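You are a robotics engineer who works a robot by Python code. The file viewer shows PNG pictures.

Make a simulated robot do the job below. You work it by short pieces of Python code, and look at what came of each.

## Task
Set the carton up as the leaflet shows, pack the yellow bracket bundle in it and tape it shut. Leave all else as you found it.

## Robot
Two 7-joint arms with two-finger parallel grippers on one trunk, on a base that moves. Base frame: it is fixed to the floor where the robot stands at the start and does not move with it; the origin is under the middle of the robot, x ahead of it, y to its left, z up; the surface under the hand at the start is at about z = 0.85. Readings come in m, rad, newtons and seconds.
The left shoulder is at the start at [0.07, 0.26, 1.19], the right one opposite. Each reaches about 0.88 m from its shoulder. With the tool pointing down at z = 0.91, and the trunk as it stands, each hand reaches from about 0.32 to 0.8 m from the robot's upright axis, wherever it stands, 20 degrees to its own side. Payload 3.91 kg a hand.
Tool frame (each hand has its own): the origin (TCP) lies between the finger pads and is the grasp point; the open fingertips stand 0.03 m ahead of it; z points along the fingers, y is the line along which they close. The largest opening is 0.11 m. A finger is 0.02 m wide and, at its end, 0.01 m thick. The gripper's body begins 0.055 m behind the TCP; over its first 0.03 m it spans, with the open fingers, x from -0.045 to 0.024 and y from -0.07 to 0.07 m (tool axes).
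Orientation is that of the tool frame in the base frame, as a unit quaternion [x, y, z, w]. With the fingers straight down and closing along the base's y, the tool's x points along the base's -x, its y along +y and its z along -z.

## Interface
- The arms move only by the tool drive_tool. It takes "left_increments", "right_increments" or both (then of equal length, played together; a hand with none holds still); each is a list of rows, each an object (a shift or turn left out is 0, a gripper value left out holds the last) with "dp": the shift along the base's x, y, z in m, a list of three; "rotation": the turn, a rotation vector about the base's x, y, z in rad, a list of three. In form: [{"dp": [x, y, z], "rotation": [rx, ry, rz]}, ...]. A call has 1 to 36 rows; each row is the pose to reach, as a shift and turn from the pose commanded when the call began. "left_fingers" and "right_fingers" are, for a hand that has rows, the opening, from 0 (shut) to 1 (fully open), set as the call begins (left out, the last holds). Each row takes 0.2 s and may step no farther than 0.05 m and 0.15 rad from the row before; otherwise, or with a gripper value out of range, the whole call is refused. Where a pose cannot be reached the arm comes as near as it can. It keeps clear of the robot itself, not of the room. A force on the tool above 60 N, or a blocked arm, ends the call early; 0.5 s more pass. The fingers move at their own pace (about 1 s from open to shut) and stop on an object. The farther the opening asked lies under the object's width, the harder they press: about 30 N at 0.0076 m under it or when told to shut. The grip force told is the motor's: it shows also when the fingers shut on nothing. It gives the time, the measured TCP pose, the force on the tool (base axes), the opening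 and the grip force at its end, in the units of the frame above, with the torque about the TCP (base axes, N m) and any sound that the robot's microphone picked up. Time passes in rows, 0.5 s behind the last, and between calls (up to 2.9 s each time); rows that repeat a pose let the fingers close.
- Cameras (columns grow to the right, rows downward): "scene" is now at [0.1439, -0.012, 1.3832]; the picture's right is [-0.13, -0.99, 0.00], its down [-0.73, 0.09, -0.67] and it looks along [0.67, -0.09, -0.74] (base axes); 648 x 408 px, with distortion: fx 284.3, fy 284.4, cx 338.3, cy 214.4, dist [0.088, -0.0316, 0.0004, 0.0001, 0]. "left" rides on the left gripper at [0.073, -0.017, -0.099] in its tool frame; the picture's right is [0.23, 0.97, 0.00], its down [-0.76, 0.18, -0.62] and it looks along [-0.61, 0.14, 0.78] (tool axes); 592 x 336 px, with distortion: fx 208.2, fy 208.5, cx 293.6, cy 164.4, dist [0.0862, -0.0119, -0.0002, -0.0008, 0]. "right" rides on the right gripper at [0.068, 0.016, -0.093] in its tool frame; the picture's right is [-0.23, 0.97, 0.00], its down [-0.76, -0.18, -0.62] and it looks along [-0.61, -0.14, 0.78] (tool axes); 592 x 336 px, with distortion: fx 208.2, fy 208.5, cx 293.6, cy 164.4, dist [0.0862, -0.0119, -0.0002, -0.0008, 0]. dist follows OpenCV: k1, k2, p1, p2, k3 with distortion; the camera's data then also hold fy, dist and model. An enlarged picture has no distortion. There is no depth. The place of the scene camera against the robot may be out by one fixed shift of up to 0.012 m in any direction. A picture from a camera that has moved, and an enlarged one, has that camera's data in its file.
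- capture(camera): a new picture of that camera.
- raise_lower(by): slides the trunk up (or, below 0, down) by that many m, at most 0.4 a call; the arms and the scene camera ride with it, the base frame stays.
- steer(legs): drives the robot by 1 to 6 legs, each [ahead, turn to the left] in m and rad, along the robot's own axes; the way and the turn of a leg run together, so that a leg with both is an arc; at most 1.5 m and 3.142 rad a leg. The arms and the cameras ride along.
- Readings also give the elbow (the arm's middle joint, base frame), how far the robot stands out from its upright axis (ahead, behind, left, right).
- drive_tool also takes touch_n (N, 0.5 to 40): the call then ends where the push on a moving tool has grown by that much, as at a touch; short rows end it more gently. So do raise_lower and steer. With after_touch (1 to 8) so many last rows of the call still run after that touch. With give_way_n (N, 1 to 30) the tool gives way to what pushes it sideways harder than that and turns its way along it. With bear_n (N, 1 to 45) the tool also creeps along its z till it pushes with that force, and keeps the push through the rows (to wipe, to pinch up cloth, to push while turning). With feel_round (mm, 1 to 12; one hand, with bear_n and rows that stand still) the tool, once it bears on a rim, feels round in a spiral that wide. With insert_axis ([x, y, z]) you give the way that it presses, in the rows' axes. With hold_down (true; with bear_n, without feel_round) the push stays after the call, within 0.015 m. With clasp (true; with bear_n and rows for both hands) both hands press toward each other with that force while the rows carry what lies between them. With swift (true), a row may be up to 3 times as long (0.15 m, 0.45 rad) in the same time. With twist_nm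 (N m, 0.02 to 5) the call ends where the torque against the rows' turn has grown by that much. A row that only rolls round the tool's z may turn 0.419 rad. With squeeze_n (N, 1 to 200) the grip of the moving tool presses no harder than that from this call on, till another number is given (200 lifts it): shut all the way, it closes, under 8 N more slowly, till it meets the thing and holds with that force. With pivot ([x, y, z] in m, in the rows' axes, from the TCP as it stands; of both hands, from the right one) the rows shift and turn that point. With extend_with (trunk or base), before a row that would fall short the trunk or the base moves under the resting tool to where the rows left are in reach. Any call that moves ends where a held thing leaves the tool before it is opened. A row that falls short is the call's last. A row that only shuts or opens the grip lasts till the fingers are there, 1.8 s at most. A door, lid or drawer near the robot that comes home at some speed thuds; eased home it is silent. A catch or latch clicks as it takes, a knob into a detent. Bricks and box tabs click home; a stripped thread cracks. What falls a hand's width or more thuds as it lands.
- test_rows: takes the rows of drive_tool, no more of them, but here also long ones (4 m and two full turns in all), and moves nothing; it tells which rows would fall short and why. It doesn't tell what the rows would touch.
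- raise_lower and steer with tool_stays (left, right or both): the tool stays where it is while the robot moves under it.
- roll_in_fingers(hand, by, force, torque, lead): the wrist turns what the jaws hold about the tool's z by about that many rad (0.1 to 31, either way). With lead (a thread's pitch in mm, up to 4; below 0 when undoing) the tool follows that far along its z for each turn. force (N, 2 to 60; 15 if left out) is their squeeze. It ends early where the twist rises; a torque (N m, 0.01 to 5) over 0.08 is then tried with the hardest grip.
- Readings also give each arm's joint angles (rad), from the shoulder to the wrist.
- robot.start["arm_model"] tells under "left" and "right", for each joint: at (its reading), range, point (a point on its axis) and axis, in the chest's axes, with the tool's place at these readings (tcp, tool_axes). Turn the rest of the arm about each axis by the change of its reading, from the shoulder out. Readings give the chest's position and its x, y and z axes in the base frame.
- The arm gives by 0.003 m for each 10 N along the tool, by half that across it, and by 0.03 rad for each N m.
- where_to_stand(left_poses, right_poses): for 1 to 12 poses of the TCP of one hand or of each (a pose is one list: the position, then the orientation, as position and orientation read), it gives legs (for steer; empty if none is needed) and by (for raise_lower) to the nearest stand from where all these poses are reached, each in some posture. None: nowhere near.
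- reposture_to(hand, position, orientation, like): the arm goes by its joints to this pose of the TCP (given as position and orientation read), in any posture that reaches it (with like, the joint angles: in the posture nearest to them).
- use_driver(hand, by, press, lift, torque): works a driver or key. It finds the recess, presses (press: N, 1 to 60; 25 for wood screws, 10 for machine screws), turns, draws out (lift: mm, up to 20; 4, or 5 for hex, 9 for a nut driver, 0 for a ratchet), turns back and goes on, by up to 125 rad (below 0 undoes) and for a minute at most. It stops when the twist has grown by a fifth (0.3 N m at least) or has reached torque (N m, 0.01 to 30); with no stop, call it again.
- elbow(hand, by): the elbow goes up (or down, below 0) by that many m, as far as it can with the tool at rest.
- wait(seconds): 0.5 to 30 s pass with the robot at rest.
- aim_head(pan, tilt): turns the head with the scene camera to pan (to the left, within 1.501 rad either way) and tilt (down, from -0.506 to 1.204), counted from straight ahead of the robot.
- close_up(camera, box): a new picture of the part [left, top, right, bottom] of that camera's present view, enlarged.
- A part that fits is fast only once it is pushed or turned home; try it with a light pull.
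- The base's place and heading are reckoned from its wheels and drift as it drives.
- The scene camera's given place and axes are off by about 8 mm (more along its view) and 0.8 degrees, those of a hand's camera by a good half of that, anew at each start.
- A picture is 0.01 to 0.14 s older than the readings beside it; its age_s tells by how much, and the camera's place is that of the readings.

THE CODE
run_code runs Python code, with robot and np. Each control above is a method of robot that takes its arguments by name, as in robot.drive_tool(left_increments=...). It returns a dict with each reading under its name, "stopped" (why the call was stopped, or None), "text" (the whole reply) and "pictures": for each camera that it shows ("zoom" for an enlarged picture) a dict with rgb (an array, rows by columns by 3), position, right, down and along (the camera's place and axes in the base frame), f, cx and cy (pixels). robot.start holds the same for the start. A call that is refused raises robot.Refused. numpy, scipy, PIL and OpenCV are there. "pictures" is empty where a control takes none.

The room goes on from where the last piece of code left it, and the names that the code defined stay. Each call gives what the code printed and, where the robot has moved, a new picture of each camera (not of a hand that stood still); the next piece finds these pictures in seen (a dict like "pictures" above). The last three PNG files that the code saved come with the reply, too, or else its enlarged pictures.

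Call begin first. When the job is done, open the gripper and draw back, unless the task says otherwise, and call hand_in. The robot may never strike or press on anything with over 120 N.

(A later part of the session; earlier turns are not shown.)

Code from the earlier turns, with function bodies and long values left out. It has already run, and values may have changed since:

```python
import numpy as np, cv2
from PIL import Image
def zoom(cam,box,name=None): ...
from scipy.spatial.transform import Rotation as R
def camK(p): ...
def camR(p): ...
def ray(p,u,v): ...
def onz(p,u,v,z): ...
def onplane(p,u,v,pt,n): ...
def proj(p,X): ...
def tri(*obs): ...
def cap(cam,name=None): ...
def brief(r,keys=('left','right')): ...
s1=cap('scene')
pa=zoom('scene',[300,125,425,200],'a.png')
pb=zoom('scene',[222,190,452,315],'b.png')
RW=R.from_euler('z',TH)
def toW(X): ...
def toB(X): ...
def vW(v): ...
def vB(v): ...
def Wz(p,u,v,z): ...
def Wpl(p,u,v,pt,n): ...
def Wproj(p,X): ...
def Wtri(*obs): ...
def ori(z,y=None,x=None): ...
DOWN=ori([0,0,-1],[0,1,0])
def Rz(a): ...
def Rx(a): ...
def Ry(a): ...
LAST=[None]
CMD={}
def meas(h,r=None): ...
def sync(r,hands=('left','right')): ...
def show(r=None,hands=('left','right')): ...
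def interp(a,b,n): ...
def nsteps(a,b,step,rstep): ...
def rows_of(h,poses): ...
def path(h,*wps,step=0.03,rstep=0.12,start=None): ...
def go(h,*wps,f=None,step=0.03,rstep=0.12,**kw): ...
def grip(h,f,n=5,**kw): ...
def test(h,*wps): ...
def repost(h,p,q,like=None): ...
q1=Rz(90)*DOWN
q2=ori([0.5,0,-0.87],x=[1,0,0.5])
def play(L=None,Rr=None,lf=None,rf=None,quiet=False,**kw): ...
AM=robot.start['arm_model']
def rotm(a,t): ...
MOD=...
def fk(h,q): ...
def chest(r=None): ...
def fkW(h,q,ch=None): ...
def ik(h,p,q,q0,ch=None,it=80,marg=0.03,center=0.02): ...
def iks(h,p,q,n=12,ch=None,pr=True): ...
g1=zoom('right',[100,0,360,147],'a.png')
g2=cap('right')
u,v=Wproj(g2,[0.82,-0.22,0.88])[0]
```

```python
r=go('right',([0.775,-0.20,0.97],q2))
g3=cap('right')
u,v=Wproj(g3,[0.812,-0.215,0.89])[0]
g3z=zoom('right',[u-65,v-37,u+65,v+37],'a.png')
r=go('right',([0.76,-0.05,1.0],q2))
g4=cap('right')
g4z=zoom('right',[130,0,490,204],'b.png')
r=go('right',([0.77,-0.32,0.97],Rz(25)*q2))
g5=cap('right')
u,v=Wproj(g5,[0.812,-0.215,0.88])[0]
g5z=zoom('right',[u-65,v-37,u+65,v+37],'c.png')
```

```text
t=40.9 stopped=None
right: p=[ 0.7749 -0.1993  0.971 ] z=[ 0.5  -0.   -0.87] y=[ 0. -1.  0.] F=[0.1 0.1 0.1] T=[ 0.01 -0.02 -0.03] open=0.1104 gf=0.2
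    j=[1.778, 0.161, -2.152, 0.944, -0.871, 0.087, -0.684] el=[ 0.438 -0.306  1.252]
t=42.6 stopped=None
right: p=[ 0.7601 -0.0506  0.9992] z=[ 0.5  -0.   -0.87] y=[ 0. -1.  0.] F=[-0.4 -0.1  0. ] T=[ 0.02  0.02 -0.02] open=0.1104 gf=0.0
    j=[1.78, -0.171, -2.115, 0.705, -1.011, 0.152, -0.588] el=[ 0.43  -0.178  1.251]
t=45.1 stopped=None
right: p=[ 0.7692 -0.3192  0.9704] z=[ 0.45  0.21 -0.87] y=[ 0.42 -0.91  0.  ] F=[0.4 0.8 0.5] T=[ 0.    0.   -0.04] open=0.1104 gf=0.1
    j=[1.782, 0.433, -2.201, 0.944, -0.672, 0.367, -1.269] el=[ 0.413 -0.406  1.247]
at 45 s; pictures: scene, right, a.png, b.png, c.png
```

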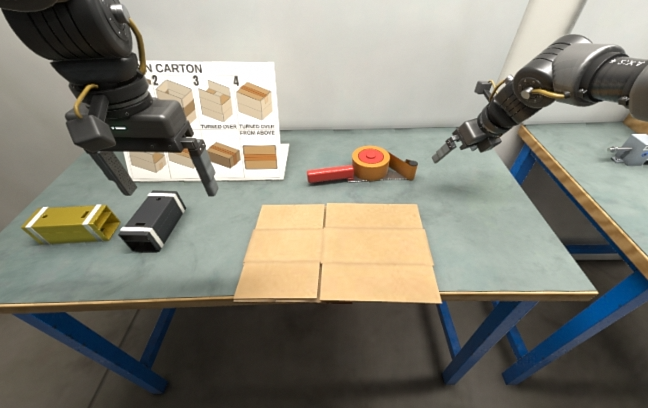

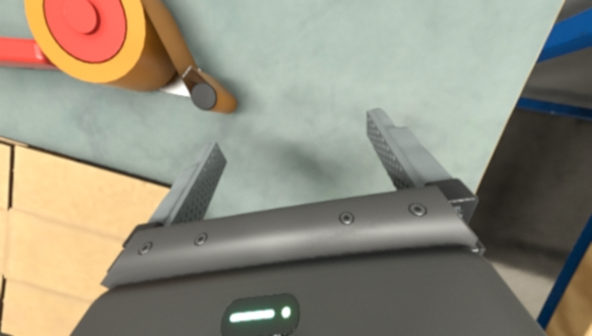

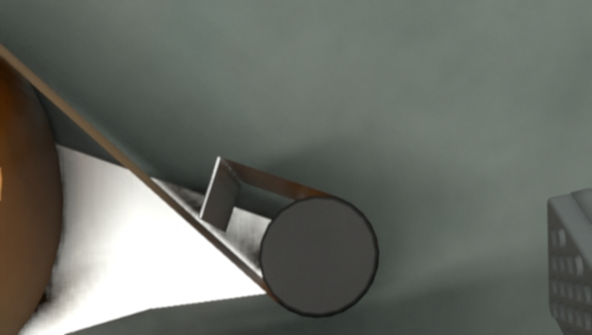

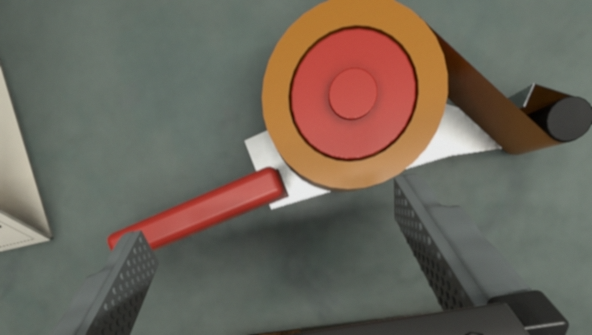

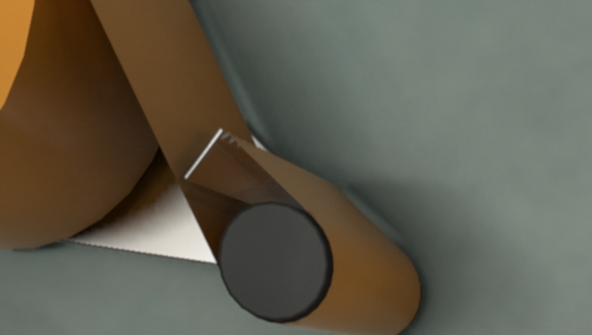

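```python
print('roller top',Wtri((g1,521,113),(g3z,320,256),(g4z,569,119),(g5z,276,262)))
print('  with scene',Wtri((g3z,320,256),(g5z,276,262),(pa,587,206)))
print('blade tip top',Wtri((g1,480,72),(g3z,219,157),(g4z,532,85),(g5z,221,130)))
print('blade root top',Wtri((g3z,201,217),(g5z,186,178),(g1,471,102)))
print('hub top',Wtri((g1,277,85),(g4z,353,94),(g2,219,129)),Wtri((g1,277,85),(g4z,353,94),(pa,367,162)))
print('plate corner',Wtri((g1,236,236),(g4z,271,209)),Wtri((g1,236,236),(g4z,271,209),(pa,250,304)))
def rect(p,z,x0,x1,y0,y1,s=2000,grid=0.01):
    # top view: up=+x, left=+y
    H=int((x1-x0)*s);Wd=int((y1-y0)*s)
    xs=x1-(np.arange(H)+.5)/s;ys=y1-(np.arange(Wd)+.5)/s
    X,Y=np.meshgrid(xs,ys,indexing='ij')
    uv=Wproj(p,np.c_[X.ravel(),Y.ravel(),np.full(X.size,z)]).reshape(H,Wd,2).astype(np.float32)
    im=cv2.remap(np.ascontiguousarray(p['rgb']),uv[...,0],uv[...,1],cv2.INTER_LINEAR)
    if grid:
        ov=im.copy()
        for k in range(int(np.ceil(x0/grid)),int(x1/grid)+1):
            v=int((x1-k*grid)*s);cv2.line(ov,(0,v),(Wd,v),(0,255,255) if k%5==0 else (0,90,255),1)
        for k in range(int(np.ceil(y0/grid)),int(np.floor(y1/grid))+1):
            u=int((y1-k*grid)*s);cv2.line(ov,(u,0),(u,H),(0,255,255) if k%5==0 else (0,90,255),1)
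        im=cv2.addWeighted(im,0.72,ov,0.28,0)
        for k in range(int(np.ceil(x0/grid)),int(x1/grid)+1):
            if k%5==0: cv2.putText(im,f"{k*grid:.2f}",(2,int((x1-k*grid)*s)-2),0,0.4,(255,255,0),1)
        for k in range(int(np.ceil(y0/grid)),int(np.floor(y1/grid))+1):
            if k%5==0: cv2.putText(im,f"{k*grid:.2f}",(int((y1-k*grid)*s)+2,12),0,0.4,(255,255,0),1)
    return im
def sv(im,n): Image.fromarray(im).save(n)
sv(rect(g4z,0.905,0.76,0.93,-0.27,0.10,2500),'a.png')
sv(rect(g4z,0.885,0.76,0.93,-0.27,0.10,2500),'b.png')
sv(rect(g1,0.885,0.76,0.93,-0.27,0.10,2500),'c.png')
```

```text
roller top (array([ 0.7938, -0.2164,  0.8847]), array([0.0019, 0.0003, 0.0005, 0.0023]))
  with scene (array([ 0.7936, -0.2246,  0.9153]), array([0.0085, 0.0092, 0.0053]))
blade tip top (array([ 0.817 , -0.2   ,  0.8835]), array([0.0013, 0.0007, 0.0002, 0.0019]))
blade root top (array([ 0.8059, -0.1934,  0.882 ]), array([0.0009, 0.0016, 0.0008]))
hub top (array([ 0.8349, -0.1013,  0.8876]), array([0.0007, 0.0011, 0.0014])) (array([ 0.8231, -0.106 ,  0.9244]), array([0.008 , 0.0099, 0.007 ]))
plate corner (array([ 0.7795, -0.0358,  0.8358]), array([0.0001, 0.0001])) (array([ 0.7771, -0.0451,  0.8678]), array([0.0068, 0.006 , 0.0033]))
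at 45 s; pictures: a.png, b.png, c.png
```

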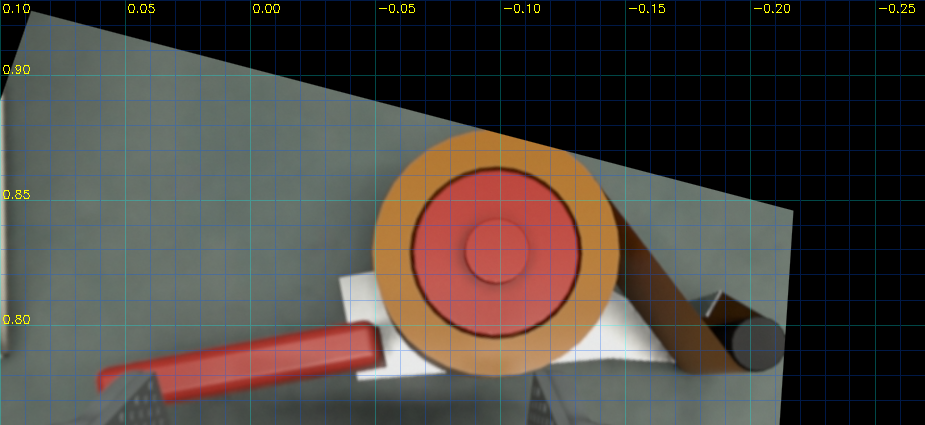

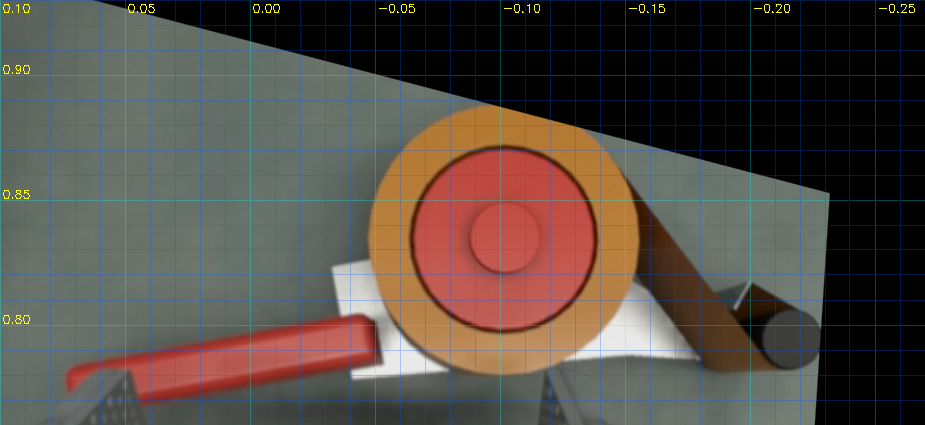

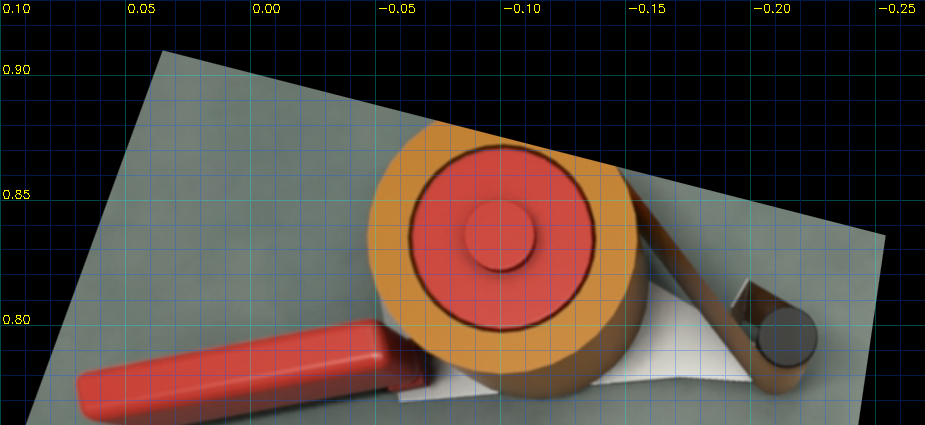

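```python
QD=Rz(180)*DOWN
r=go('right',([0.62,-0.35,0.97],QD),f=0.0)
r=go('right',[0.62,-0.35,0.905])
r=go('right',[0.62,-0.35,0.845],step=0.004,touch_n=4)
```

```text
t=47.0 stopped=None
right: p=[ 0.6212 -0.3518  0.9702] z=[ 0.  0. -1.] y=[ 0. -1. -0.] F=[ 0.1  0.3 -0.2] T=[-0.02 -0.02  0.  ] open=0.0 gf=23.2
    j=[1.909, 0.485, -2.197, 1.239, -1.222, 0.431, -0.855] el=[ 0.395 -0.425  1.288]
t=48.0 stopped=None
right: p=[ 0.6184 -0.3497  0.904 ] z=[-0.  0. -1.] y=[ 0. -1. -0.] F=[0.5 0.9 1. ] T=[0.   0.02 0.01] open=0.0 gf=22.9
    j=[1.787, 0.487, -2.192, 1.223, -1.138, 0.354, -0.84] el=[ 0.405 -0.425  1.25 ]
t=50.1 stopped=stopped in row 8 (right hand): the force on the tool changed by as much as was asked; the commanded pose now lies on the row's line, as far along as the tool got
right: p=[ 0.6195 -0.3503  0.8793] z=[-0.  0. -1.] y=[ 0. -1. -0.] F=[ 0.4 -0.1 -0.6] T=[-0.04 -0.01 -0.04] open=0.0 gf=23.4
    j=[1.733, 0.487, -2.171, 1.196, -1.126, 0.323, -0.855] el=[ 0.404 -0.424  1.229]
  >> stopped in row 8 (right hand): the force on the tool changed by as much as was asked; the commanded pose now lies on the row's line, as far along as the tool got
at 50 s; pictures: scene, right
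```

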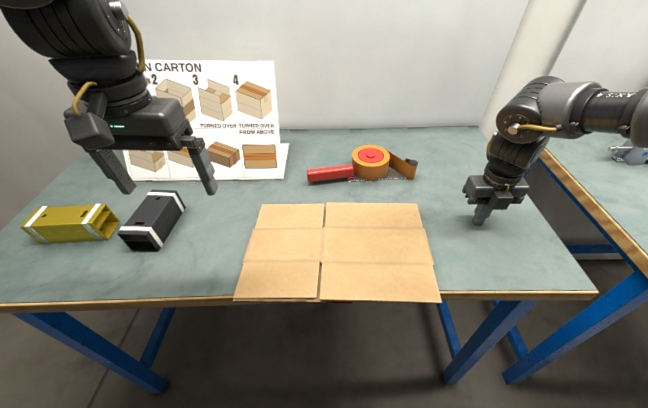

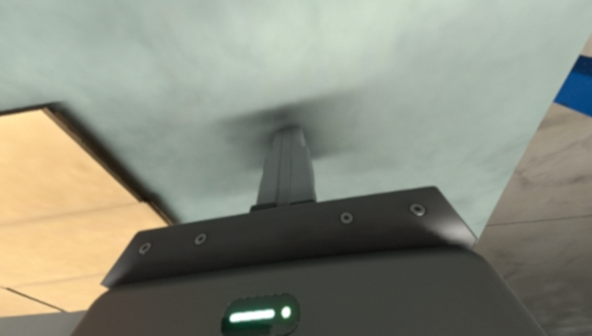

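```python
for z in (0.878,0.877,0.876):
    r=play(Rr=[(np.array([0.62,-0.35,z]),QD)]*3,quiet=True)
    print(z,meas('right')[0],vW(r['right_contact_force']))
    if r['right_contact_force'][2]>5: break
cal=[]
cal.append((zoom('scene',[450,180,510,235],'a.png'),meas('right')))
gt=zoom('right',[240,95,340,160],'b.png')
r=go('right',[0.62,-0.35,0.95])
```

```text
0.878 [ 0.6198 -0.3499  0.8793] [-2.1368 -1.5245  2.8   ]
0.877 [ 0.6197 -0.3499  0.8793] [-0.3884 -0.7544  4.5   ]
0.876 [ 0.6197 -0.3499  0.8793] [-2.7543 -0.2523  6.4   ]
t=53.2 stopped=None
right: p=[ 0.6215 -0.3506  0.9516] z=[ 0.  0. -1.] y=[ 0. -1. -0.] F=[ 0.1 -0.3  0.5] T=[-0.03  0.01  0.01] open=0.0 gf=23.5
    j=[1.861, 0.492, -2.152, 1.222, -1.236, 0.389, -0.873] el=[ 0.396 -0.425  1.272]
at 53 s; pictures: scene, right, a.png, b.png
```

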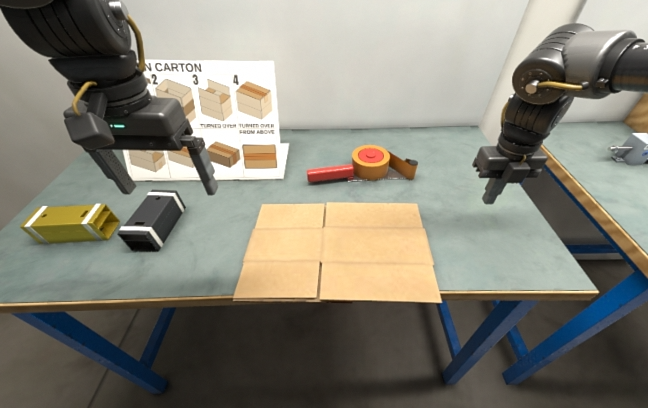

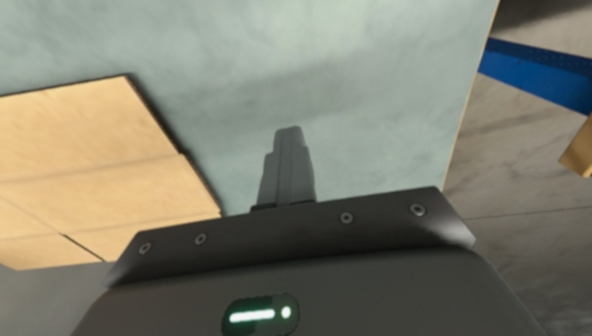

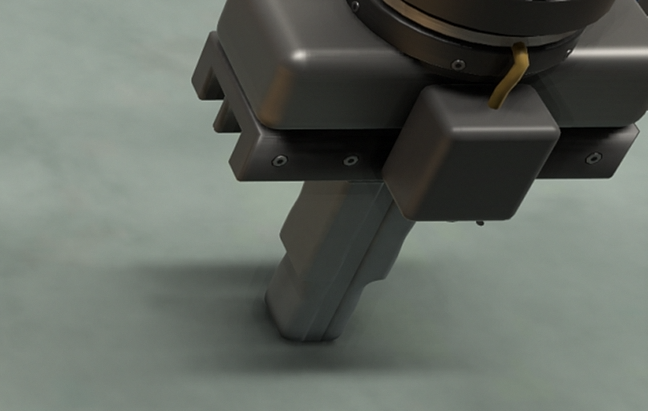

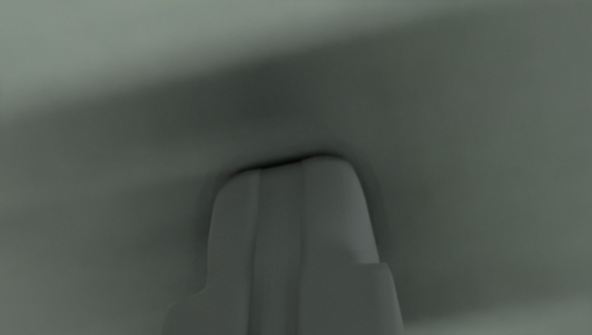

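```python
ZT=0.8493
pz,(pp,qq)=cal[0]
print('scene sees tip at',Wz(pz,305,342,ZT),'true near edge',pp+[-0.008,0,-0.03])
r=grip('right',1.0,6,quiet=True)
def overlay(p,pts,col=(255,0,0),im=None):
    im=np.ascontiguousarray(p['rgb']).copy() if im is None else im
    for uv in Wproj(p,pts): cv2.drawMarker(im,(int(round(uv[0])),int(round(uv[1]))),col,cv2.MARKER_CROSS,9,1)
    return im
FT={}
for h,n in (('right','a.png'),('left','b.png')):
    z=zoom(h,[170,70,450,229]); FT[h]=(z,meas(h),LAST[0][h+'_opening'])
    p,q=meas(h);o=LAST[0][h+'_opening']/2
    pts=[p+q.apply([x,s*o,0.03]) for x in (-0.01,0.01) for s in (-1,1)]
    print(h,Wproj(z,pts))
    sv(overlay(z,pts),n)
```

```text
scene sees tip at [ 0.6219 -0.3605  0.8493] true near edge [ 0.6117 -0.3499  0.8493]
right [[113.2725 187.9306]
 [446.9931 122.4257]
 [ 85.5365 138.5398]
 [448.6259  60.3091]]
left [[ 95.9648 126.6438]
 [409.0684 187.8422]
 [ 95.7257  69.1643]
 [434.61   141.3141]]
at 56 s; pictures: scene, right, a.png, b.png
```

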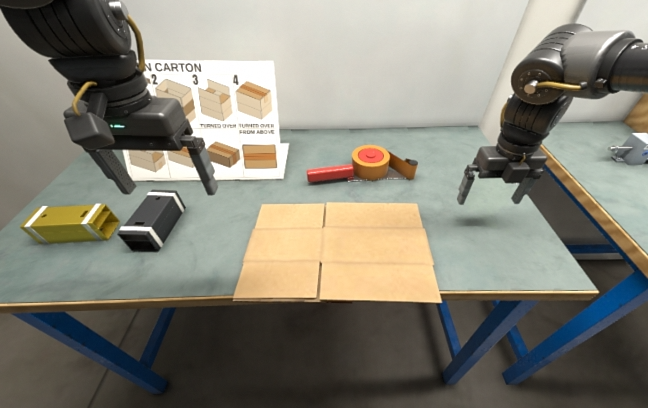

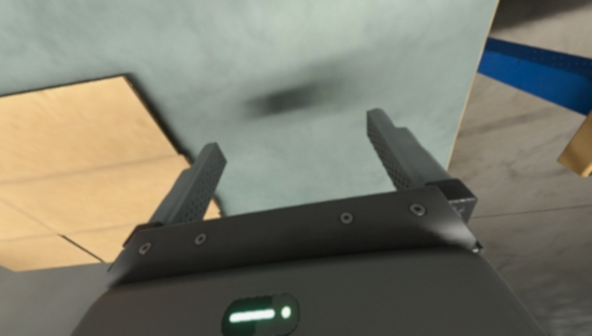

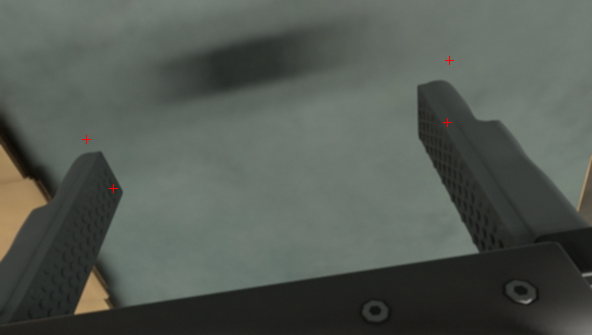

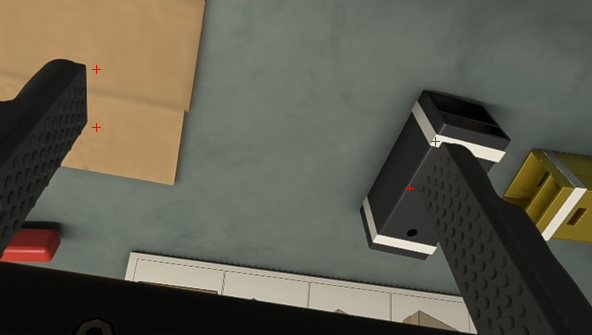

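```python
def boost(im,g=0.6): return (255*(im/255.)**g).astype(np.uint8)
FZ={}
FZ['r1']=zoom('right',[185,130,255,170]);FZ['r2']=zoom('right',[340,102,410,142])
FZ['l1']=zoom('left',[170,90,240,130]);FZ['l2']=zoom('left',[340,130,410,170])
sv(np.vstack([np.hstack([boost(FZ['r1']['rgb']),boost(FZ['r2']['rgb'])]),np.hstack([boost(FZ['l1']['rgb'],.45),boost(FZ['l2']['rgb'],.45)])]),'a.png')
print([FZ[k]['rgb'].shape for k in FZ])
```

```text
[(335, 592, 3), (335, 592, 3), (335, 592, 3), (335, 592, 3)]
at 56 s; pictures: a.png
```

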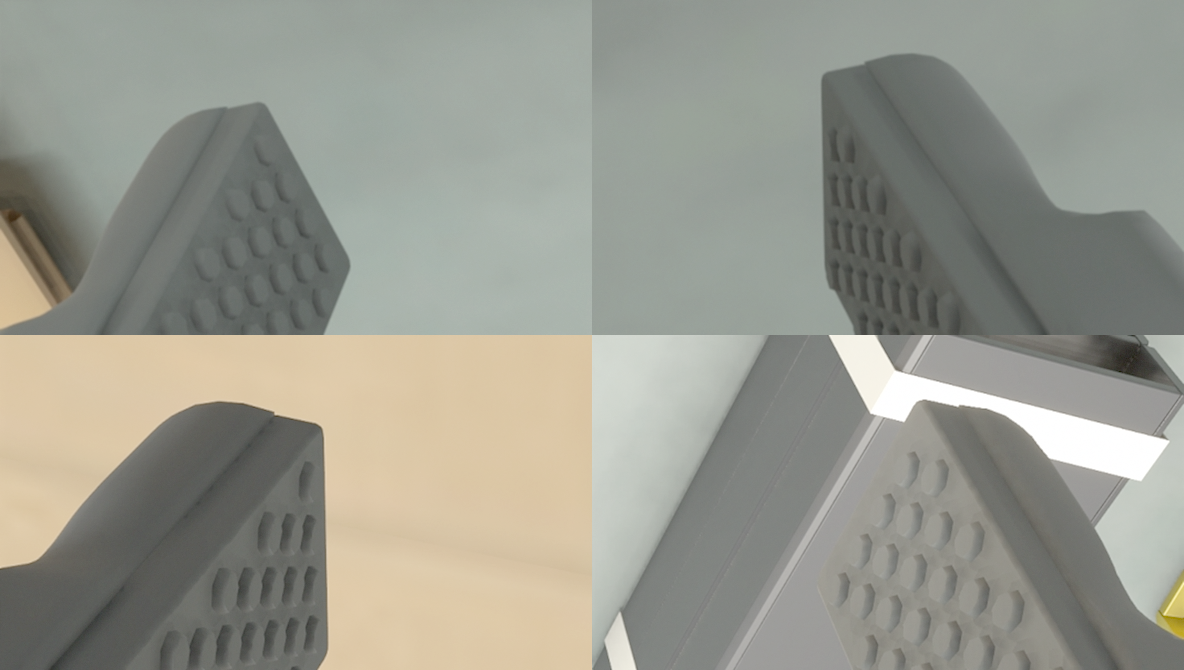

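```python
from scipy.optimize import least_squares
CAL={'left':np.zeros(6),'right':np.zeros(6),'scene':np.zeros(6)}
def fix(p,cam,c=None):
    c=CAL[cam] if c is None else c
    raw=p.get('raw',p);M=camR(raw);o=dict(raw);o['raw']=raw
    o['position']=np.array(raw['position'])+M@c[:3];M2=M@R.from_rotvec(c[3:]).as_matrix()
    o['right'],o['down'],o['along']=M2.T;return o
obs={'right':[('r1',(1,-1),(263,100)),('r1',(-1,-1),(351,266)),('r2',(1,1),(230,73)),('r2',(-1,1),(234,283))],
     'left':[('l1',(1,-1),(323,89)),('l1',(-1,-1),(327,325)),('l2',(1,1),(326,64)),('l2',(-1,1),(225,255))]}
def fres(h,c,a,zt=0.0295):
    p,q=meas(h);o=LAST[0][h+'_opening']/2
    return np.concatenate([Wproj(fix(FZ[k],h,c),p+q.apply([s[0]*a,s[1]*o,zt]))[0]-uv for k,s,uv in obs[h]])
for h in obs:
    s=least_squares(lambda x:np.r_[fres(h,np.r_[x[:3],0,0,x[4]],x[3]),x[4]*100],[0,0,0,0.009,0],x_scale=0.01)
    print(h,s.x,np.round(s.fun,1)); CAL[h]=np.r_[s.x[:3],0,0,s.x[4]]
F=lambda p:fix(p,'right')
print('roller top',Wtri((F(g1),521,113),(F(g3z),320,256),(F(g4z),569,119),(F(g5z),276,262)))
print('blade tip top',Wtri((F(g1),480,72),(F(g3z),219,157),(F(g4z),532,85),(F(g5z),221,130)))
print('hub top',Wtri((F(g1),277,85),(F(g4z),353,94),(F(g2),219,129)))
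print('plate corner',Wtri((F(g1),236,236),(F(g4z),271,209)))
```

```text
right [ 0.0024 -0.0015 -0.0193  0.0099 -0.0063] [-1.7 -1.5  1.7  1.5  0.5  2.  -0.5 -2.  -0.6]
left [ 0.0001 -0.0004  0.0067  0.0098 -0.0024] [ 0.   0.5 -0.1 -0.1  2.7  0.9 -2.8 -1.5 -0.2]
roller top (array([ 0.7981, -0.2207,  0.9044]), array([0.0015, 0.0007, 0.0007, 0.0015]))
blade tip top (array([ 0.821 , -0.2043,  0.9032]), array([0.0009, 0.0005, 0.0003, 0.0011]))
hub top (array([ 0.8384, -0.1059,  0.9062]), array([0.001 , 0.0008, 0.0011]))
plate corner (array([ 0.7828, -0.0407,  0.8547]), array([0.0003, 0.0003]))
at 56 s; pictures: none, as the robot has not moved
```

```python
CAL['right'][2]=-0.018
tiles=[];SC=[]
def tipshot(h):
    p,q=meas(h);M=q.as_matrix()
    sx=-1 if M[0,0]>0 else 1
    X=p+q.apply([sx*0.0098,0,0.0295]);s=cap('scene');u,v=Wproj(s,X)[0]
    z=zoom('scene',[u-24,v-15,u+24,v+15]);SC.append((z,X));im=overlay(z,[X]);tiles.append(cv2.resize(boost(im),(324,205)))
play(L=path('left',([0.50,0.22,1.05],DOWN)),Rr=path('right',([0.50,-0.20,1.05],QD)),lf=0,rf=0,quiet=True);grip('left',0,3,quiet=True)
tipshot('left');tipshot('right')
play(L=path('left',([0.47,0.2,0.91],DOWN)),Rr=path('right',([0.47,-0.15,0.91],QD)),quiet=True);grip('left',0,2,quiet=True)
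tipshot('left');tipshot('right')
play(L=path('left',([0.68,0.17,0.92],DOWN)),Rr=path('right',([0.66,-0.10,1.0],QD)),quiet=True);grip('left',0,2,quiet=True)
tipshot('left');tipshot('right');show()
sv(np.vstack([np.hstack(tiles[:3]),np.hstack(tiles[3:])]),'a.png')
```

```text
t=60.5 stopped=None
left: p=[0.4781 0.2061 0.9374] z=[-0. -0. -1.] y=[ 0.01  1.   -0.  ] F=[-1.1 -0.9  0.3] T=[0.01 0.   0.  ] open=0.0 gf=23.6
    j=[1.712, 0.574, -1.731, 2.005, -1.443, 0.073, 3.011] el=[0.412 0.433 1.232]
right: p=[ 0.4764 -0.158   0.9348] z=[-0.   -0.01 -1.  ] y=[-0.   -1.    0.01] F=[-0.  -0.9  0.2] T=[ 0.04 -0.02 -0.02] open=0.0002 gf=23.1
    j=[1.888, 0.332, -2.025, 1.943, -1.148, 0.161, -0.016] el=[ 0.416 -0.368  1.291]
  >> left hand out of reach, approached as far as the arm can: row 5 (row 5: joint 5, 7 at its end (1 is at the shoulder); short by 0.029 m and 0.0 rad)
t=63.5 stopped=None
left: p=[0.6809 0.1673 0.9195] z=[-0. -0. -1.] y=[ 0.  1. -0.] F=[-0.4 -0.3  1.3] T=[ 0.04  0.   -0.03] open=0.0 gf=23.3
    j=[1.709, 0.075, -2.138, 0.784, -1.257, 0.489, 2.339] el=[0.453 0.254 1.226]
right: p=[ 0.6593 -0.0994  0.9996] z=[ 0.  0. -1.] y=[-0. -1. -0.] F=[-0.3  0.6 -0.7] T=[-0.01  0.02  0.  ] open=0.0002 gf=22.8
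    j=[1.885, -0.119, -2.272, 0.829, -1.203, 0.721, -0.62] el=[ 0.428 -0.203  1.286]
at 64 s; pictures: scene, right, left, a.png
```

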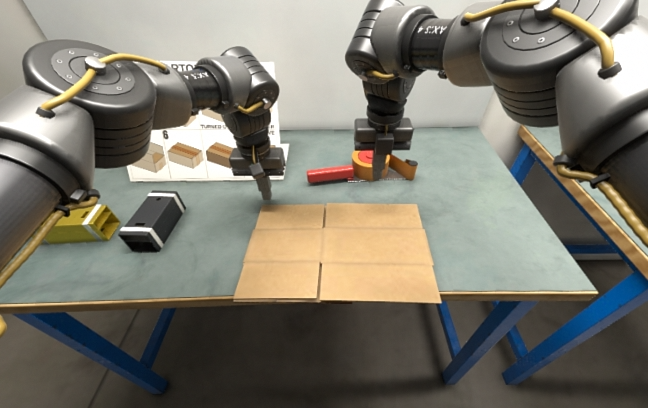

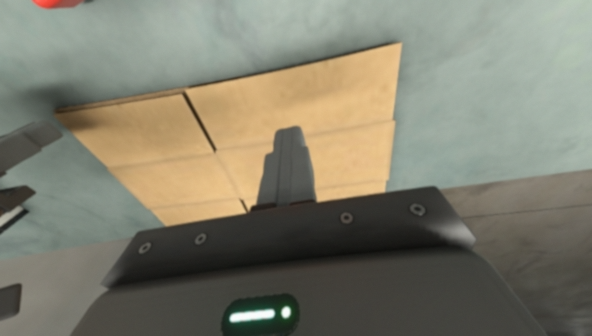

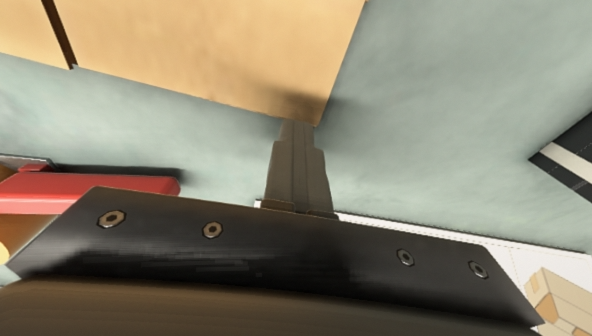

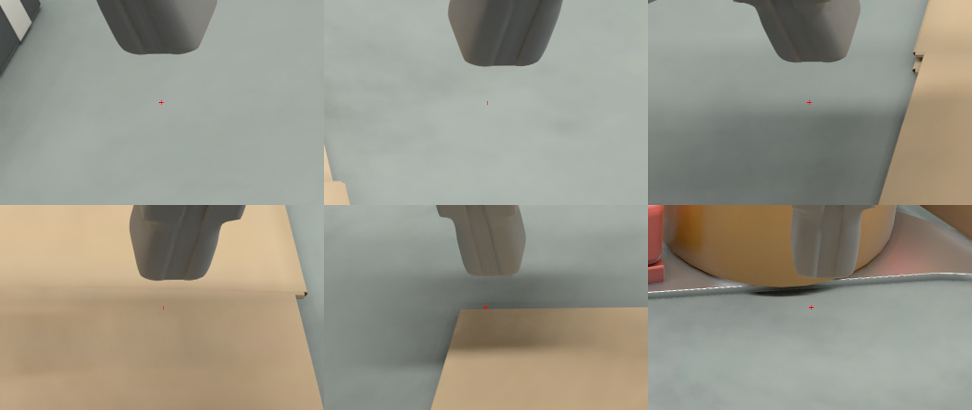

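```python
clk=[(160,54),(503-324,66),(814-648,62),(172,280-205),(494-324,276-205),(824-648,277-205)]
SO=[(z,X,np.array(c)*2.0+0.5) for (z,X),c in zip(SC,clk)]
SO.append((pz,np.array([0.6099,-0.3499,ZT+0.0005]),np.array([305,342.])))
def sres(c): return np.concatenate([(Wproj(fix(z,'scene',c),X)[0]-uv)/z['f']*600 for z,X,uv in SO]+[c[:3]*30,c[3:]*20])
s=least_squares(sres,np.zeros(6),x_scale=0.01);print(s.x,np.round(s.fun,1));CAL['scene']=s.x
_zoom,_cap=zoom,cap
def zoom(cam,box,name=None): return fix(_zoom(cam,[float(b) for b in box],name),cam)
def cap(cam,name=None): return fix(_cap(cam,name),cam)
S=lambda p:fix(p,'scene')
print(Wz(S(pa),367,162,0.905),Wz(S(pa),587,206,0.903),Wz(S(pa),250,304,0.852))
for n,uv in dict(bl=(110,70),br=(551,68),slotb=(290,67),l1=(85,139),l2=(58,233),r1=(573,138),r2=(596,240),m1=(283,136),m2=(277,235),fl=(33,334),fr=(616,346),fm=(270,338)).items(): print(n,Wz(S(pb),*uv,0.856))
for n,uv in dict(fl=(2,305),fr=(596,292),br=(479,127),leaf1=(131,181),leaf2=(284,179)).items(): print(n,Wz(S(s1),*uv,ZT))
pr=cap('right');print('right cam br',Wz(pr,402,43,0.856),'slot',Wz(pr,185,94,0.856))
pl=cap('left');print('left cam bl',Wz(pl,318,127,0.856),'slot',Wz(pl,74,67,0.856))
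zoom('scene',[225,270,345,320],'a.png');zoom('scene',[335,270,455,320],'b.png')
```

```text
[ 0.0023  0.01    0.0043 -0.0008 -0.008  -0.0065] [ 0.9  0.3 -0.3  0.1 -0.8  0.2  0.3 -0.5 -0.3 -0.4 -0.4 -0.3  0.4  0.5
  0.1  0.3  0.1 -0.  -0.2 -0.1]
[ 0.8426 -0.1076  0.905 ] [ 0.8023 -0.223   0.903 ] [ 0.7841 -0.0415  0.852 ]
bl [0.6879 0.1892 0.856 ]
br [ 0.685  -0.2194  0.856 ]
slotb [0.6897 0.0226 0.856 ]
l1 [0.6031 0.1957 0.856 ]
l2 [0.5068 0.1976 0.856 ]
r1 [ 0.5986 -0.2205  0.856 ]
r2 [ 0.495 -0.215  0.856]
m1 [0.6042 0.0269 0.856 ]
m2 [0.5028 0.0289 0.856 ]
fl [0.4222 0.1966 0.856 ]
fr [ 0.408  -0.2076  0.856 ]
fm [0.417  0.0311 0.856 ]
fl [0.4258 0.6271 0.8493]
fr [ 0.4366 -0.5151  0.8493]
br [ 1.0827 -0.5177  0.8493]
leaf1 [0.7947 0.5692 0.8493]
leaf2 [0.8025 0.1455 0.8493]
right cam br [ 0.6768 -0.2177  0.856 ] slot [0.6792 0.0244 0.856 ]
left cam bl [0.6873 0.1889 0.856 ] slot [0.6846 0.0184 0.856 ]
at 64 s; pictures: a.png, b.png
```

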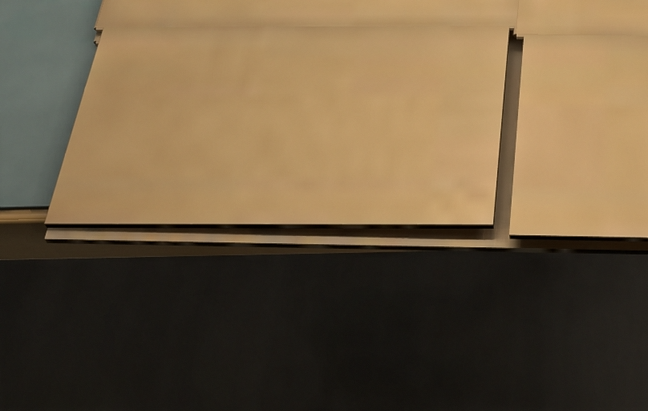

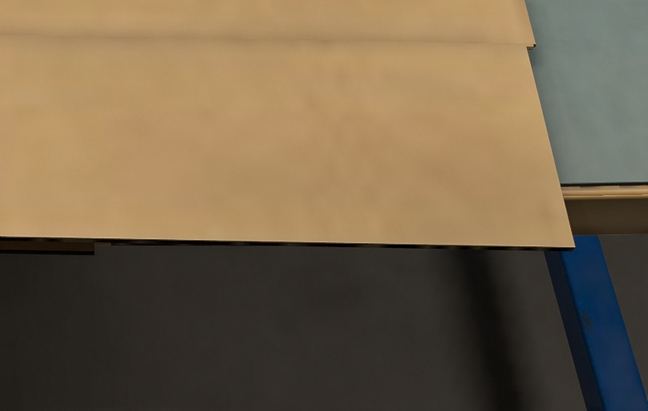

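```python
play(L=path('left',([0.55,0.28,1.06],DOWN)),Rr=path('right',([0.55,-0.25,1.06],QD)),lf=1,rf=1)
for dx in (0,-0.1,-0.2):
  for dz in (-0.1,0,0.1):
    c,C=chest();ch=(c+[dx,0,dz],C)
    print('dx',dx,'dz',dz)
    iks('right',[0.41,-0.08,0.86],ori([1,0,0],[0,0,1]),ch=ch,n=8)
```

```text
t=66.1 stopped=None
left: p=[0.5507 0.2788 1.061 ] z=[-0.  0. -1.] y=[-0.  1.  0.] F=[-1.1  0.8  0.2] T=[-0.03  0.01 -0.01] open=0.1092 gf=0.0
    j=[2.164, 0.567, -2.129, 1.702, -1.295, 0.461, 2.653] el=[0.369 0.434 1.364]
right: p=[ 0.5499 -0.2505  1.0592] z=[ 0.01  0.   -1.  ] y=[-0. -1. -0.] F=[-0.3 -0.5 -0.3] T=[-0.05  0.02  0.02] open=0.11 gf=0.0
    j=[2.126, 0.457, -2.079, 1.658, -1.283, 0.464, -0.449] el=[ 0.368 -0.412  1.36 ]
dx 0 dz -0.1
[-0.28 -0.12 -0.87  2.34  0.81 -0.27  0.88] marg 0.17 el [-0.02 -0.19  0.73]
dx 0 dz 0
[-0.17  0.1  -1.03  2.04  1.   -0.08  1.27] marg 0.46 el [ 0.02 -0.27  0.81]
[-0.49 -0.24 -0.48  2.07  0.3  -0.01  1.13] marg 0.16 el [-0.08 -0.15  0.86]
dx 0 dz 0.1
[-0.17  0.1  -1.    1.68  0.98  0.11  1.58] marg 0.48 el [ 0.02 -0.27  0.91]
[-0.47 -0.28 -0.29  1.74  0.12  0.27  1.22] marg 0.12 el [-0.07 -0.15  0.96]
dx -0.1 dz -0.1
[ 0.11 -0.03 -0.9   2.12  1.01 -0.43  1.08] marg 0.37 el [ 0.02 -0.23  0.72]
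dx -0.1 dz 0
[ 0.08  0.08 -0.97  1.85  0.98 -0.23  1.43] marg 0.48 el [ 0.01 -0.27  0.81]
[-0.18 -0.21 -0.48  1.89  0.42 -0.12  1.23] marg 0.19 el [-0.07 -0.17  0.83]
dx -0.1 dz 0.1
[ 1.13 -0.06 -2.48  1.53 -0.63 -1.98 -1.61] marg 0.03 el [ 0.3  -0.23  1.11]
[ 0.06  0.07 -0.97  1.49  0.94 -0.01  1.71] marg 0.47 el [ 0.01 -0.26  0.91]
[-0.19 -0.26 -0.3   1.56  0.23  0.18  1.3 ] marg 0.14 el [-0.07 -0.15  0.93]
dx -0.2 dz -0.1
[ 1.38  0.18 -1.89  1.8  -1.19 -1.83 -1.64] marg 0.17 el [ 0.23 -0.31  1.01]
[ 0.38  0.03 -0.89  1.83  0.96 -0.53  1.39] marg 0.43 el [ 0.02 -0.25  0.75]
[ 1.66  0.07 -2.45  1.87 -0.06 -1.75 -2.2 ] marg 0.12 el [ 0.24 -0.28  1.1 ]
dx -0.2 dz 0
[ 1.33 -0.01 -2.24  1.52 -1.14 -1.79 -1.33] marg 0.22 el [ 0.23 -0.24  1.08]
[ 0.32  0.07 -0.95  1.57  0.91 -0.31  1.65] marg 0.47 el [ 0.   -0.27  0.84]
[ 1.45 -0.03 -2.49  1.62 -0.43 -1.74 -1.8 ] marg 0.08 el [ 0.24 -0.24  1.12]
[ 0.09 -0.22 -0.42  1.62  0.42 -0.14  1.33] marg 0.18 el [-0.07 -0.17  0.83]
dx -0.2 dz 0.1
[ 0.29  0.01 -0.94  1.19  0.86 -0.05  1.88] marg 0.41 el [-0.01 -0.24  0.93]
[ 0.08 -0.28 -0.23  1.29  0.24  0.19  1.36] marg 0.12 el [-0.07 -0.15  0.93]
at 66 s; pictures: scene, right, left
```

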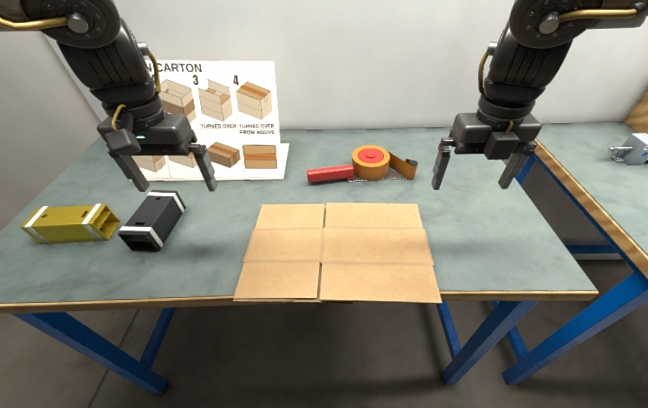

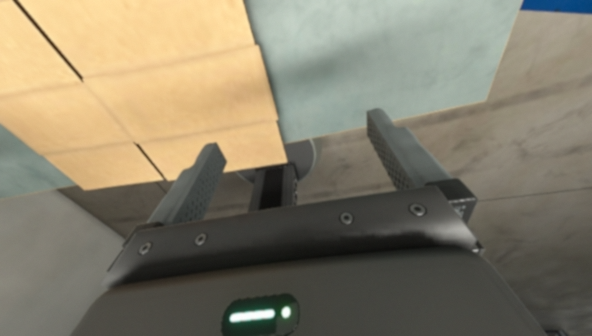

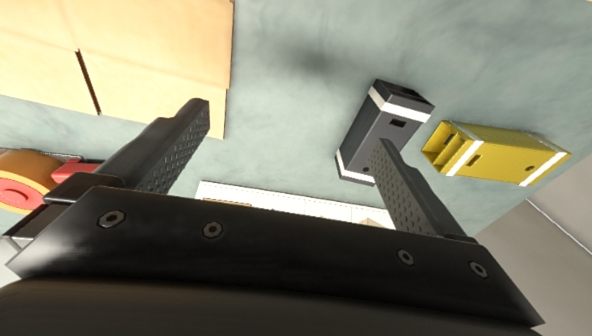

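```python
r=robot.steer(legs=[[-0.12,0]]);sync(r);show()
print(chest())
qH=ori([1,0,0.25],x=[0,0,1])
sol=iks('right',[0.31,-0.04,0.84],qH)
go('right',[0.33,-0.27,1.06])
```

```text
t=67.7 stopped=None
left: p=[0.4278 0.2814 1.0616] z=[-0.  0. -1.] y=[-0.  1.  0.] F=[-0.2  0.2 -0.8] T=[ 0.01  0.03 -0.03] open=0.1092 gf=0.0
    j=[2.166, 0.569, -2.129, 1.703, -1.297, 0.461, 2.653] el=[0.247 0.437 1.363]
right: p=[ 0.4277 -0.2487  1.0601] z=[ 0.01  0.   -1.  ] y=[-0. -1. -0.] F=[-0.2  0.2 -0.2] T=[-0.02  0.    0.01] open=0.11 gf=0.1
    j=[2.126, 0.457, -2.079, 1.658, -1.283, 0.464, -0.45] el=[ 0.247 -0.409  1.36 ]
(array([-0.1217,  0.0024,  1.1912]), array([[ 0.9997,  0.0228, -0.0013],
       [-0.0228,  0.9997,  0.    ],
       [ 0.0013,  0.    ,  1.    ]]))
[-0.28 -0.13 -0.69  1.74  0.55  0.37  2.89] marg 0.11 el [-0.13 -0.19  0.83]
t=69.1 stopped=None
right: p=[ 0.3313 -0.2699  1.0586] z=[ 0.01  0.   -1.  ] y=[ 0. -1. -0.] F=[ 0.   0.9 -0.3] T=[-0.    0.01  0.  ] open=0.11 gf=0.1
    j=[2.238, 0.635, -2.07, 2.105, -1.236, 0.407, -0.187] el=[ 0.201 -0.469  1.379]
at 69 s; pictures: scene, right, left
```

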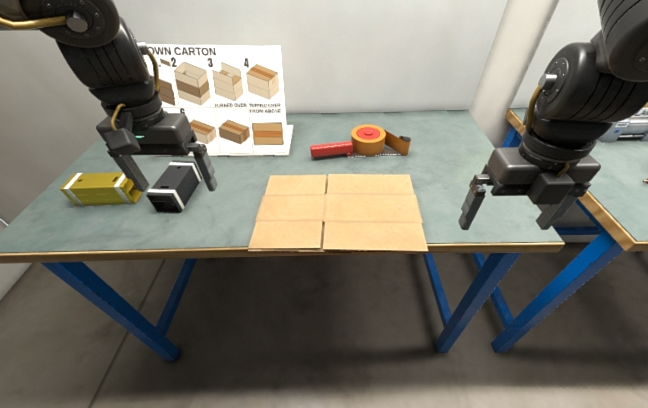

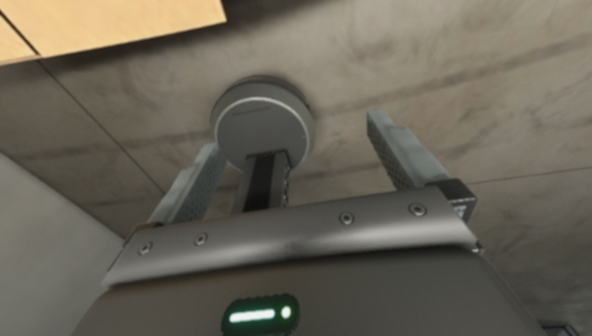

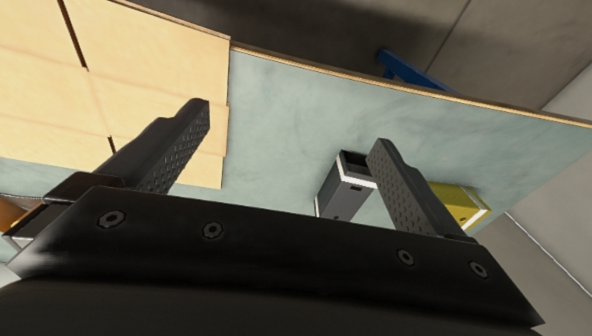

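```python
qV=ori([1,0,0],[0,0,1])
sol=iks('right',[0.36,-0.22,1.0],qV)
r=repost('right',[0.36,-0.22,1.0],qV,like=[0.2,0.2,-1.0,2.1,1.0,-0.5,1.3])
r=go('right',[0.32,-0.12,0.97],[0.32,0.0,0.845])
v1=cap('right')
```

```text
[-0.14 -0.09 -0.18  2.46  0.19 -0.74  1.33] marg 0.06 el [-0.08 -0.22  0.81]
[ 0.07  0.31 -0.73  2.47  0.98 -0.69  1.17] marg 0.04 el [-0.01 -0.36  0.83]
t=72.7 stopped=None
right: p=[ 0.3604 -0.2185  1.0009] z=[ 1.    0.   -0.01] y=[ 0.01 -0.    1.  ] F=[-0.1  0.8 -0.3] T=[-0.04  0.01 -0.02] open=0.11 gf=0.0
    j=[0.857, 0.66, -1.182, 2.494, -1.454, -2.005, -2.044] el=[ 0.184 -0.472  0.992]
t=73.2 stopped=None
right: p=[ 0.3575 -0.2125  0.9996] z=[ 1.   -0.   -0.01] y=[ 0.01 -0.    1.  ] F=[0.  0.5 0.3] T=[-0.02  0.   -0.03] open=0.11 gf=0.2
    j=[0.82, 0.632, -1.148, 2.496, -1.463, -2.019, -2.075] el=[ 0.185 -0.467  0.982]
  >> right hand out of reach, approached as far as the arm can: row 1 (row 1: joint 4, 5, 6 at its end (1 is at the shoulder); short by 0.019 m and 0.0 rad)
at 73 s; pictures: scene, right
```

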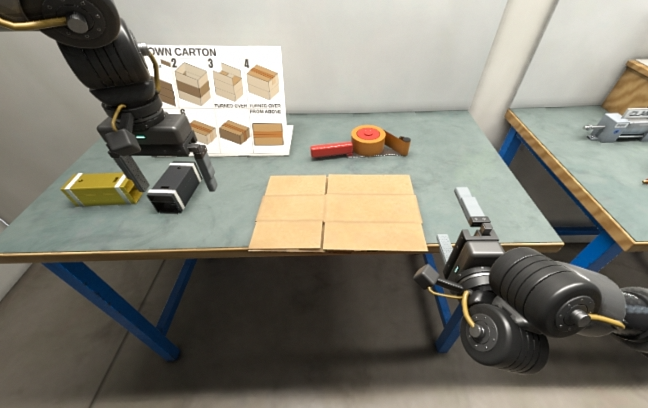

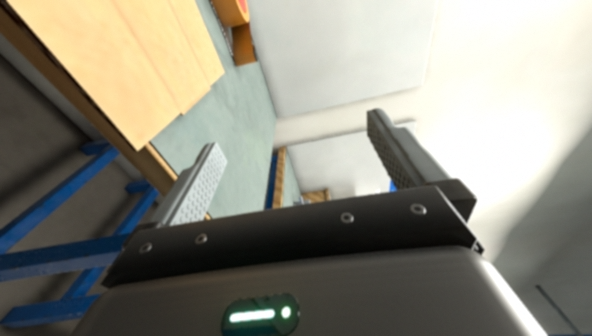

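```python
r=robot.raise_lower(by=0.10);sync(r);show()
sol=iks('right',[0.38,-0.25,1.02],qV)
best=min(sol,key=lambda x:abs(x[5]))
r=repost('right',[0.38,-0.25,1.02],qV,like=best)
```

```text
t=75.0 stopped=None
left: p=[0.4293 0.2816 1.1608] z=[-0.  0. -1.] y=[-0.  1.  0.] F=[-0.3  0.9 -0.4] T=[ 0.    0.   -0.05] open=0.1092 gf=0.0
    j=[2.164, 0.569, -2.129, 1.702, -1.299, 0.461, 2.651] el=[0.244 0.436 1.465]
right: p=[ 0.3579 -0.2134  1.0994] z=[ 1.   -0.   -0.01] y=[ 0.01 -0.    1.  ] F=[-0.5  0.  -0.3] T=[-0.01  0.02  0.  ] open=0.11 gf=0.0
    j=[0.822, 0.632, -1.148, 2.496, -1.461, -2.018, -2.077] el=[ 0.185 -0.467  1.081]
[-0.16  0.22 -0.31  2.22  0.35 -0.45  1.57] marg 0.29 el [-0.09 -0.33  0.92]
[-0.19 -0.23  0.2   2.22 -0.29 -0.45  1.51] marg 0.17 el [-0.09 -0.18  0.92]
Traceback (most recent call last):
  File "code24", line 5, in <module>
    r=repost('right',[0.38,-0.25,1.02],qV,like=best)
  File "code8", line 90, in repost
    r=robot.reposture_to(**a); sync(r,(h,)); show(r,(h,)); return r
Refused: it found no way there; nothing moved
at 75 s; pictures: scene, right, left
```

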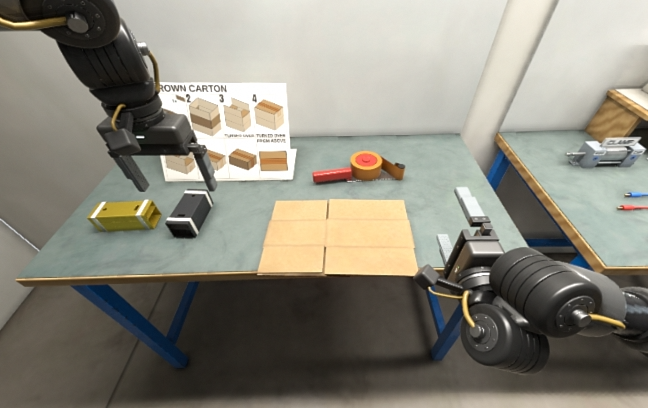

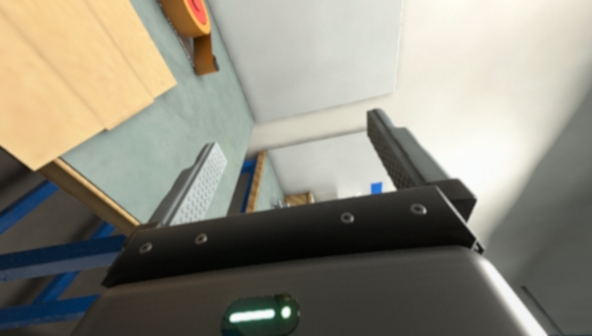

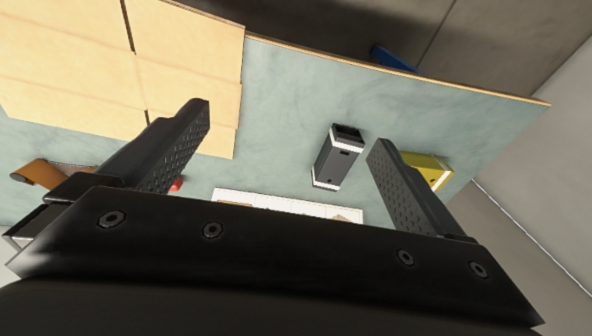

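```python
def J(h): return np.array(LAST[0][h+'_joint angles'])
def jshow(h,*qs,n=6):
    cur=J(h)
    for q in qs:
        q=np.array(q,float)
        for k in range(1,n+1):
            x=cur+(q-cur)*k/n;p,M,pts=fkW(h,x);print(np.round(x,2),'tcp',np.round(p,2),'z',np.round(M[:,2],2),'wr',np.round(pts[5],2),'el',np.round(pts[3],2))
        cur=q
def jgo(h,q,n=1):
    cur=J(h);q=np.array(q,float)
    for k in range(1,n+1):
        x=cur+(q-cur)*k/n;p,M,_=fkW(h,x);r=repost(h,p,R.from_matrix(M),like=x)
    return r
jshow('right',[0.1,0.22,-0.6,2.2,0.5,-0.5,1.4])
```

```text
[ 0.7   0.56 -1.06  2.45 -1.13 -1.76 -1.5 ] tcp [ 0.35 -0.16  1.04] z [ 0.94  0.05 -0.34] wr [ 0.17 -0.17  1.1 ] el [ 0.17 -0.44  1.05]
[ 0.58  0.49 -0.97  2.4  -0.81 -1.51 -0.92] tcp [ 0.33 -0.1   1.01] z [ 0.82  0.25 -0.51] wr [ 0.18 -0.15  1.11] el [ 0.14 -0.42  1.01]
[ 0.46  0.43 -0.87  2.35 -0.48 -1.26 -0.34] tcp [ 0.34 -0.05  1.03] z [ 0.74  0.47 -0.48] wr [ 0.19 -0.14  1.12] el [ 0.12 -0.4   0.98]
[ 0.34  0.36 -0.78  2.3  -0.15 -1.01  0.24] tcp [ 0.36 -0.03  1.06] z [ 0.77  0.57 -0.28] wr [ 0.21 -0.14  1.11] el [ 0.08 -0.37  0.96]
[ 0.22  0.29 -0.69  2.25  0.17 -0.75  0.82] tcp [ 0.4  -0.07  1.09] z [ 0.88  0.47 -0.04] wr [ 0.23 -0.16  1.1 ] el [ 0.05 -0.35  0.94]
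[ 0.1   0.22 -0.6   2.2   0.5  -0.5   1.4 ] tcp [ 0.42 -0.16  1.09] z [0.98 0.15 0.13] wr [ 0.23 -0.18  1.07] el [ 0.01 -0.33  0.92]
at 75 s; pictures: none, as the robot has not moved
```

```python
r=jgo('right',[0.1,0.22,-0.6,2.2,0.5,-0.5,1.4],4)
if abs(J('right')[5])<1.2:
    r=go('right',([0.33,-0.12,1.0],qV),[0.33,0.03,0.845])
```

```text
t=76.6 stopped=None
right: p=[ 0.339  -0.1328  1.02  ] z=[ 0.88  0.14 -0.45] y=[ 0.17 -0.99  0.02] F=[-0.5 -0.5  1.1] T=[-0.01  0.02  0.02] open=0.11 gf=0.1
    j=[0.707, 0.553, -1.107, 2.419, -0.913, -1.646, -1.175] el=[ 0.171 -0.44   1.045]
t=78.7 stopped=None
right: p=[ 0.3359 -0.0455  1.0251] z=[ 0.74  0.47 -0.48] y=[-0.48 -0.13 -0.87] F=[-0.2 -0.6  0. ] T=[0.01 0.01 0.  ] open=0.11 gf=0.0
    j=[0.733, 0.548, -1.351, 2.347, 0.099, -1.267, -0.49] el=[ 0.171 -0.435  1.043]
t=80.5 stopped=None
right: p=[ 0.3766 -0.0423  1.078 ] z=[ 0.82  0.55 -0.16] y=[-0.53  0.84  0.11] F=[-0.1 -0.3 -0.2] T=[0.01 0.01 0.  ] open=0.11 gf=0.0
    j=[0.77, 0.541, -1.501, 2.274, 0.717, -0.895, 0.574] el=[ 0.177 -0.43   1.05 ]
Traceback (most recent call last):
  File "code26", line 2, in <module>
    r=jgo('right',[0.1,0.22,-0.6,2.2,0.5,-0.5,1.4],4)
  File "code25", line 13, in jgo
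    x=cur+(q-cur)*k/n;p,M,_=fkW(h,x);r=repost(h,p,R.from_matrix(M),like=x)
                                       ~~~~~~^^^^^^^^^^^^^^^^^^^^^^^^^^^^^
  File "code8", line 90, in repost
    r=robot.reposture_to(**a); sync(r,(h,)); show(r,(h,)); return r
Refused: it found no way there; nothing moved
at 81 s; pictures: scene, right
```

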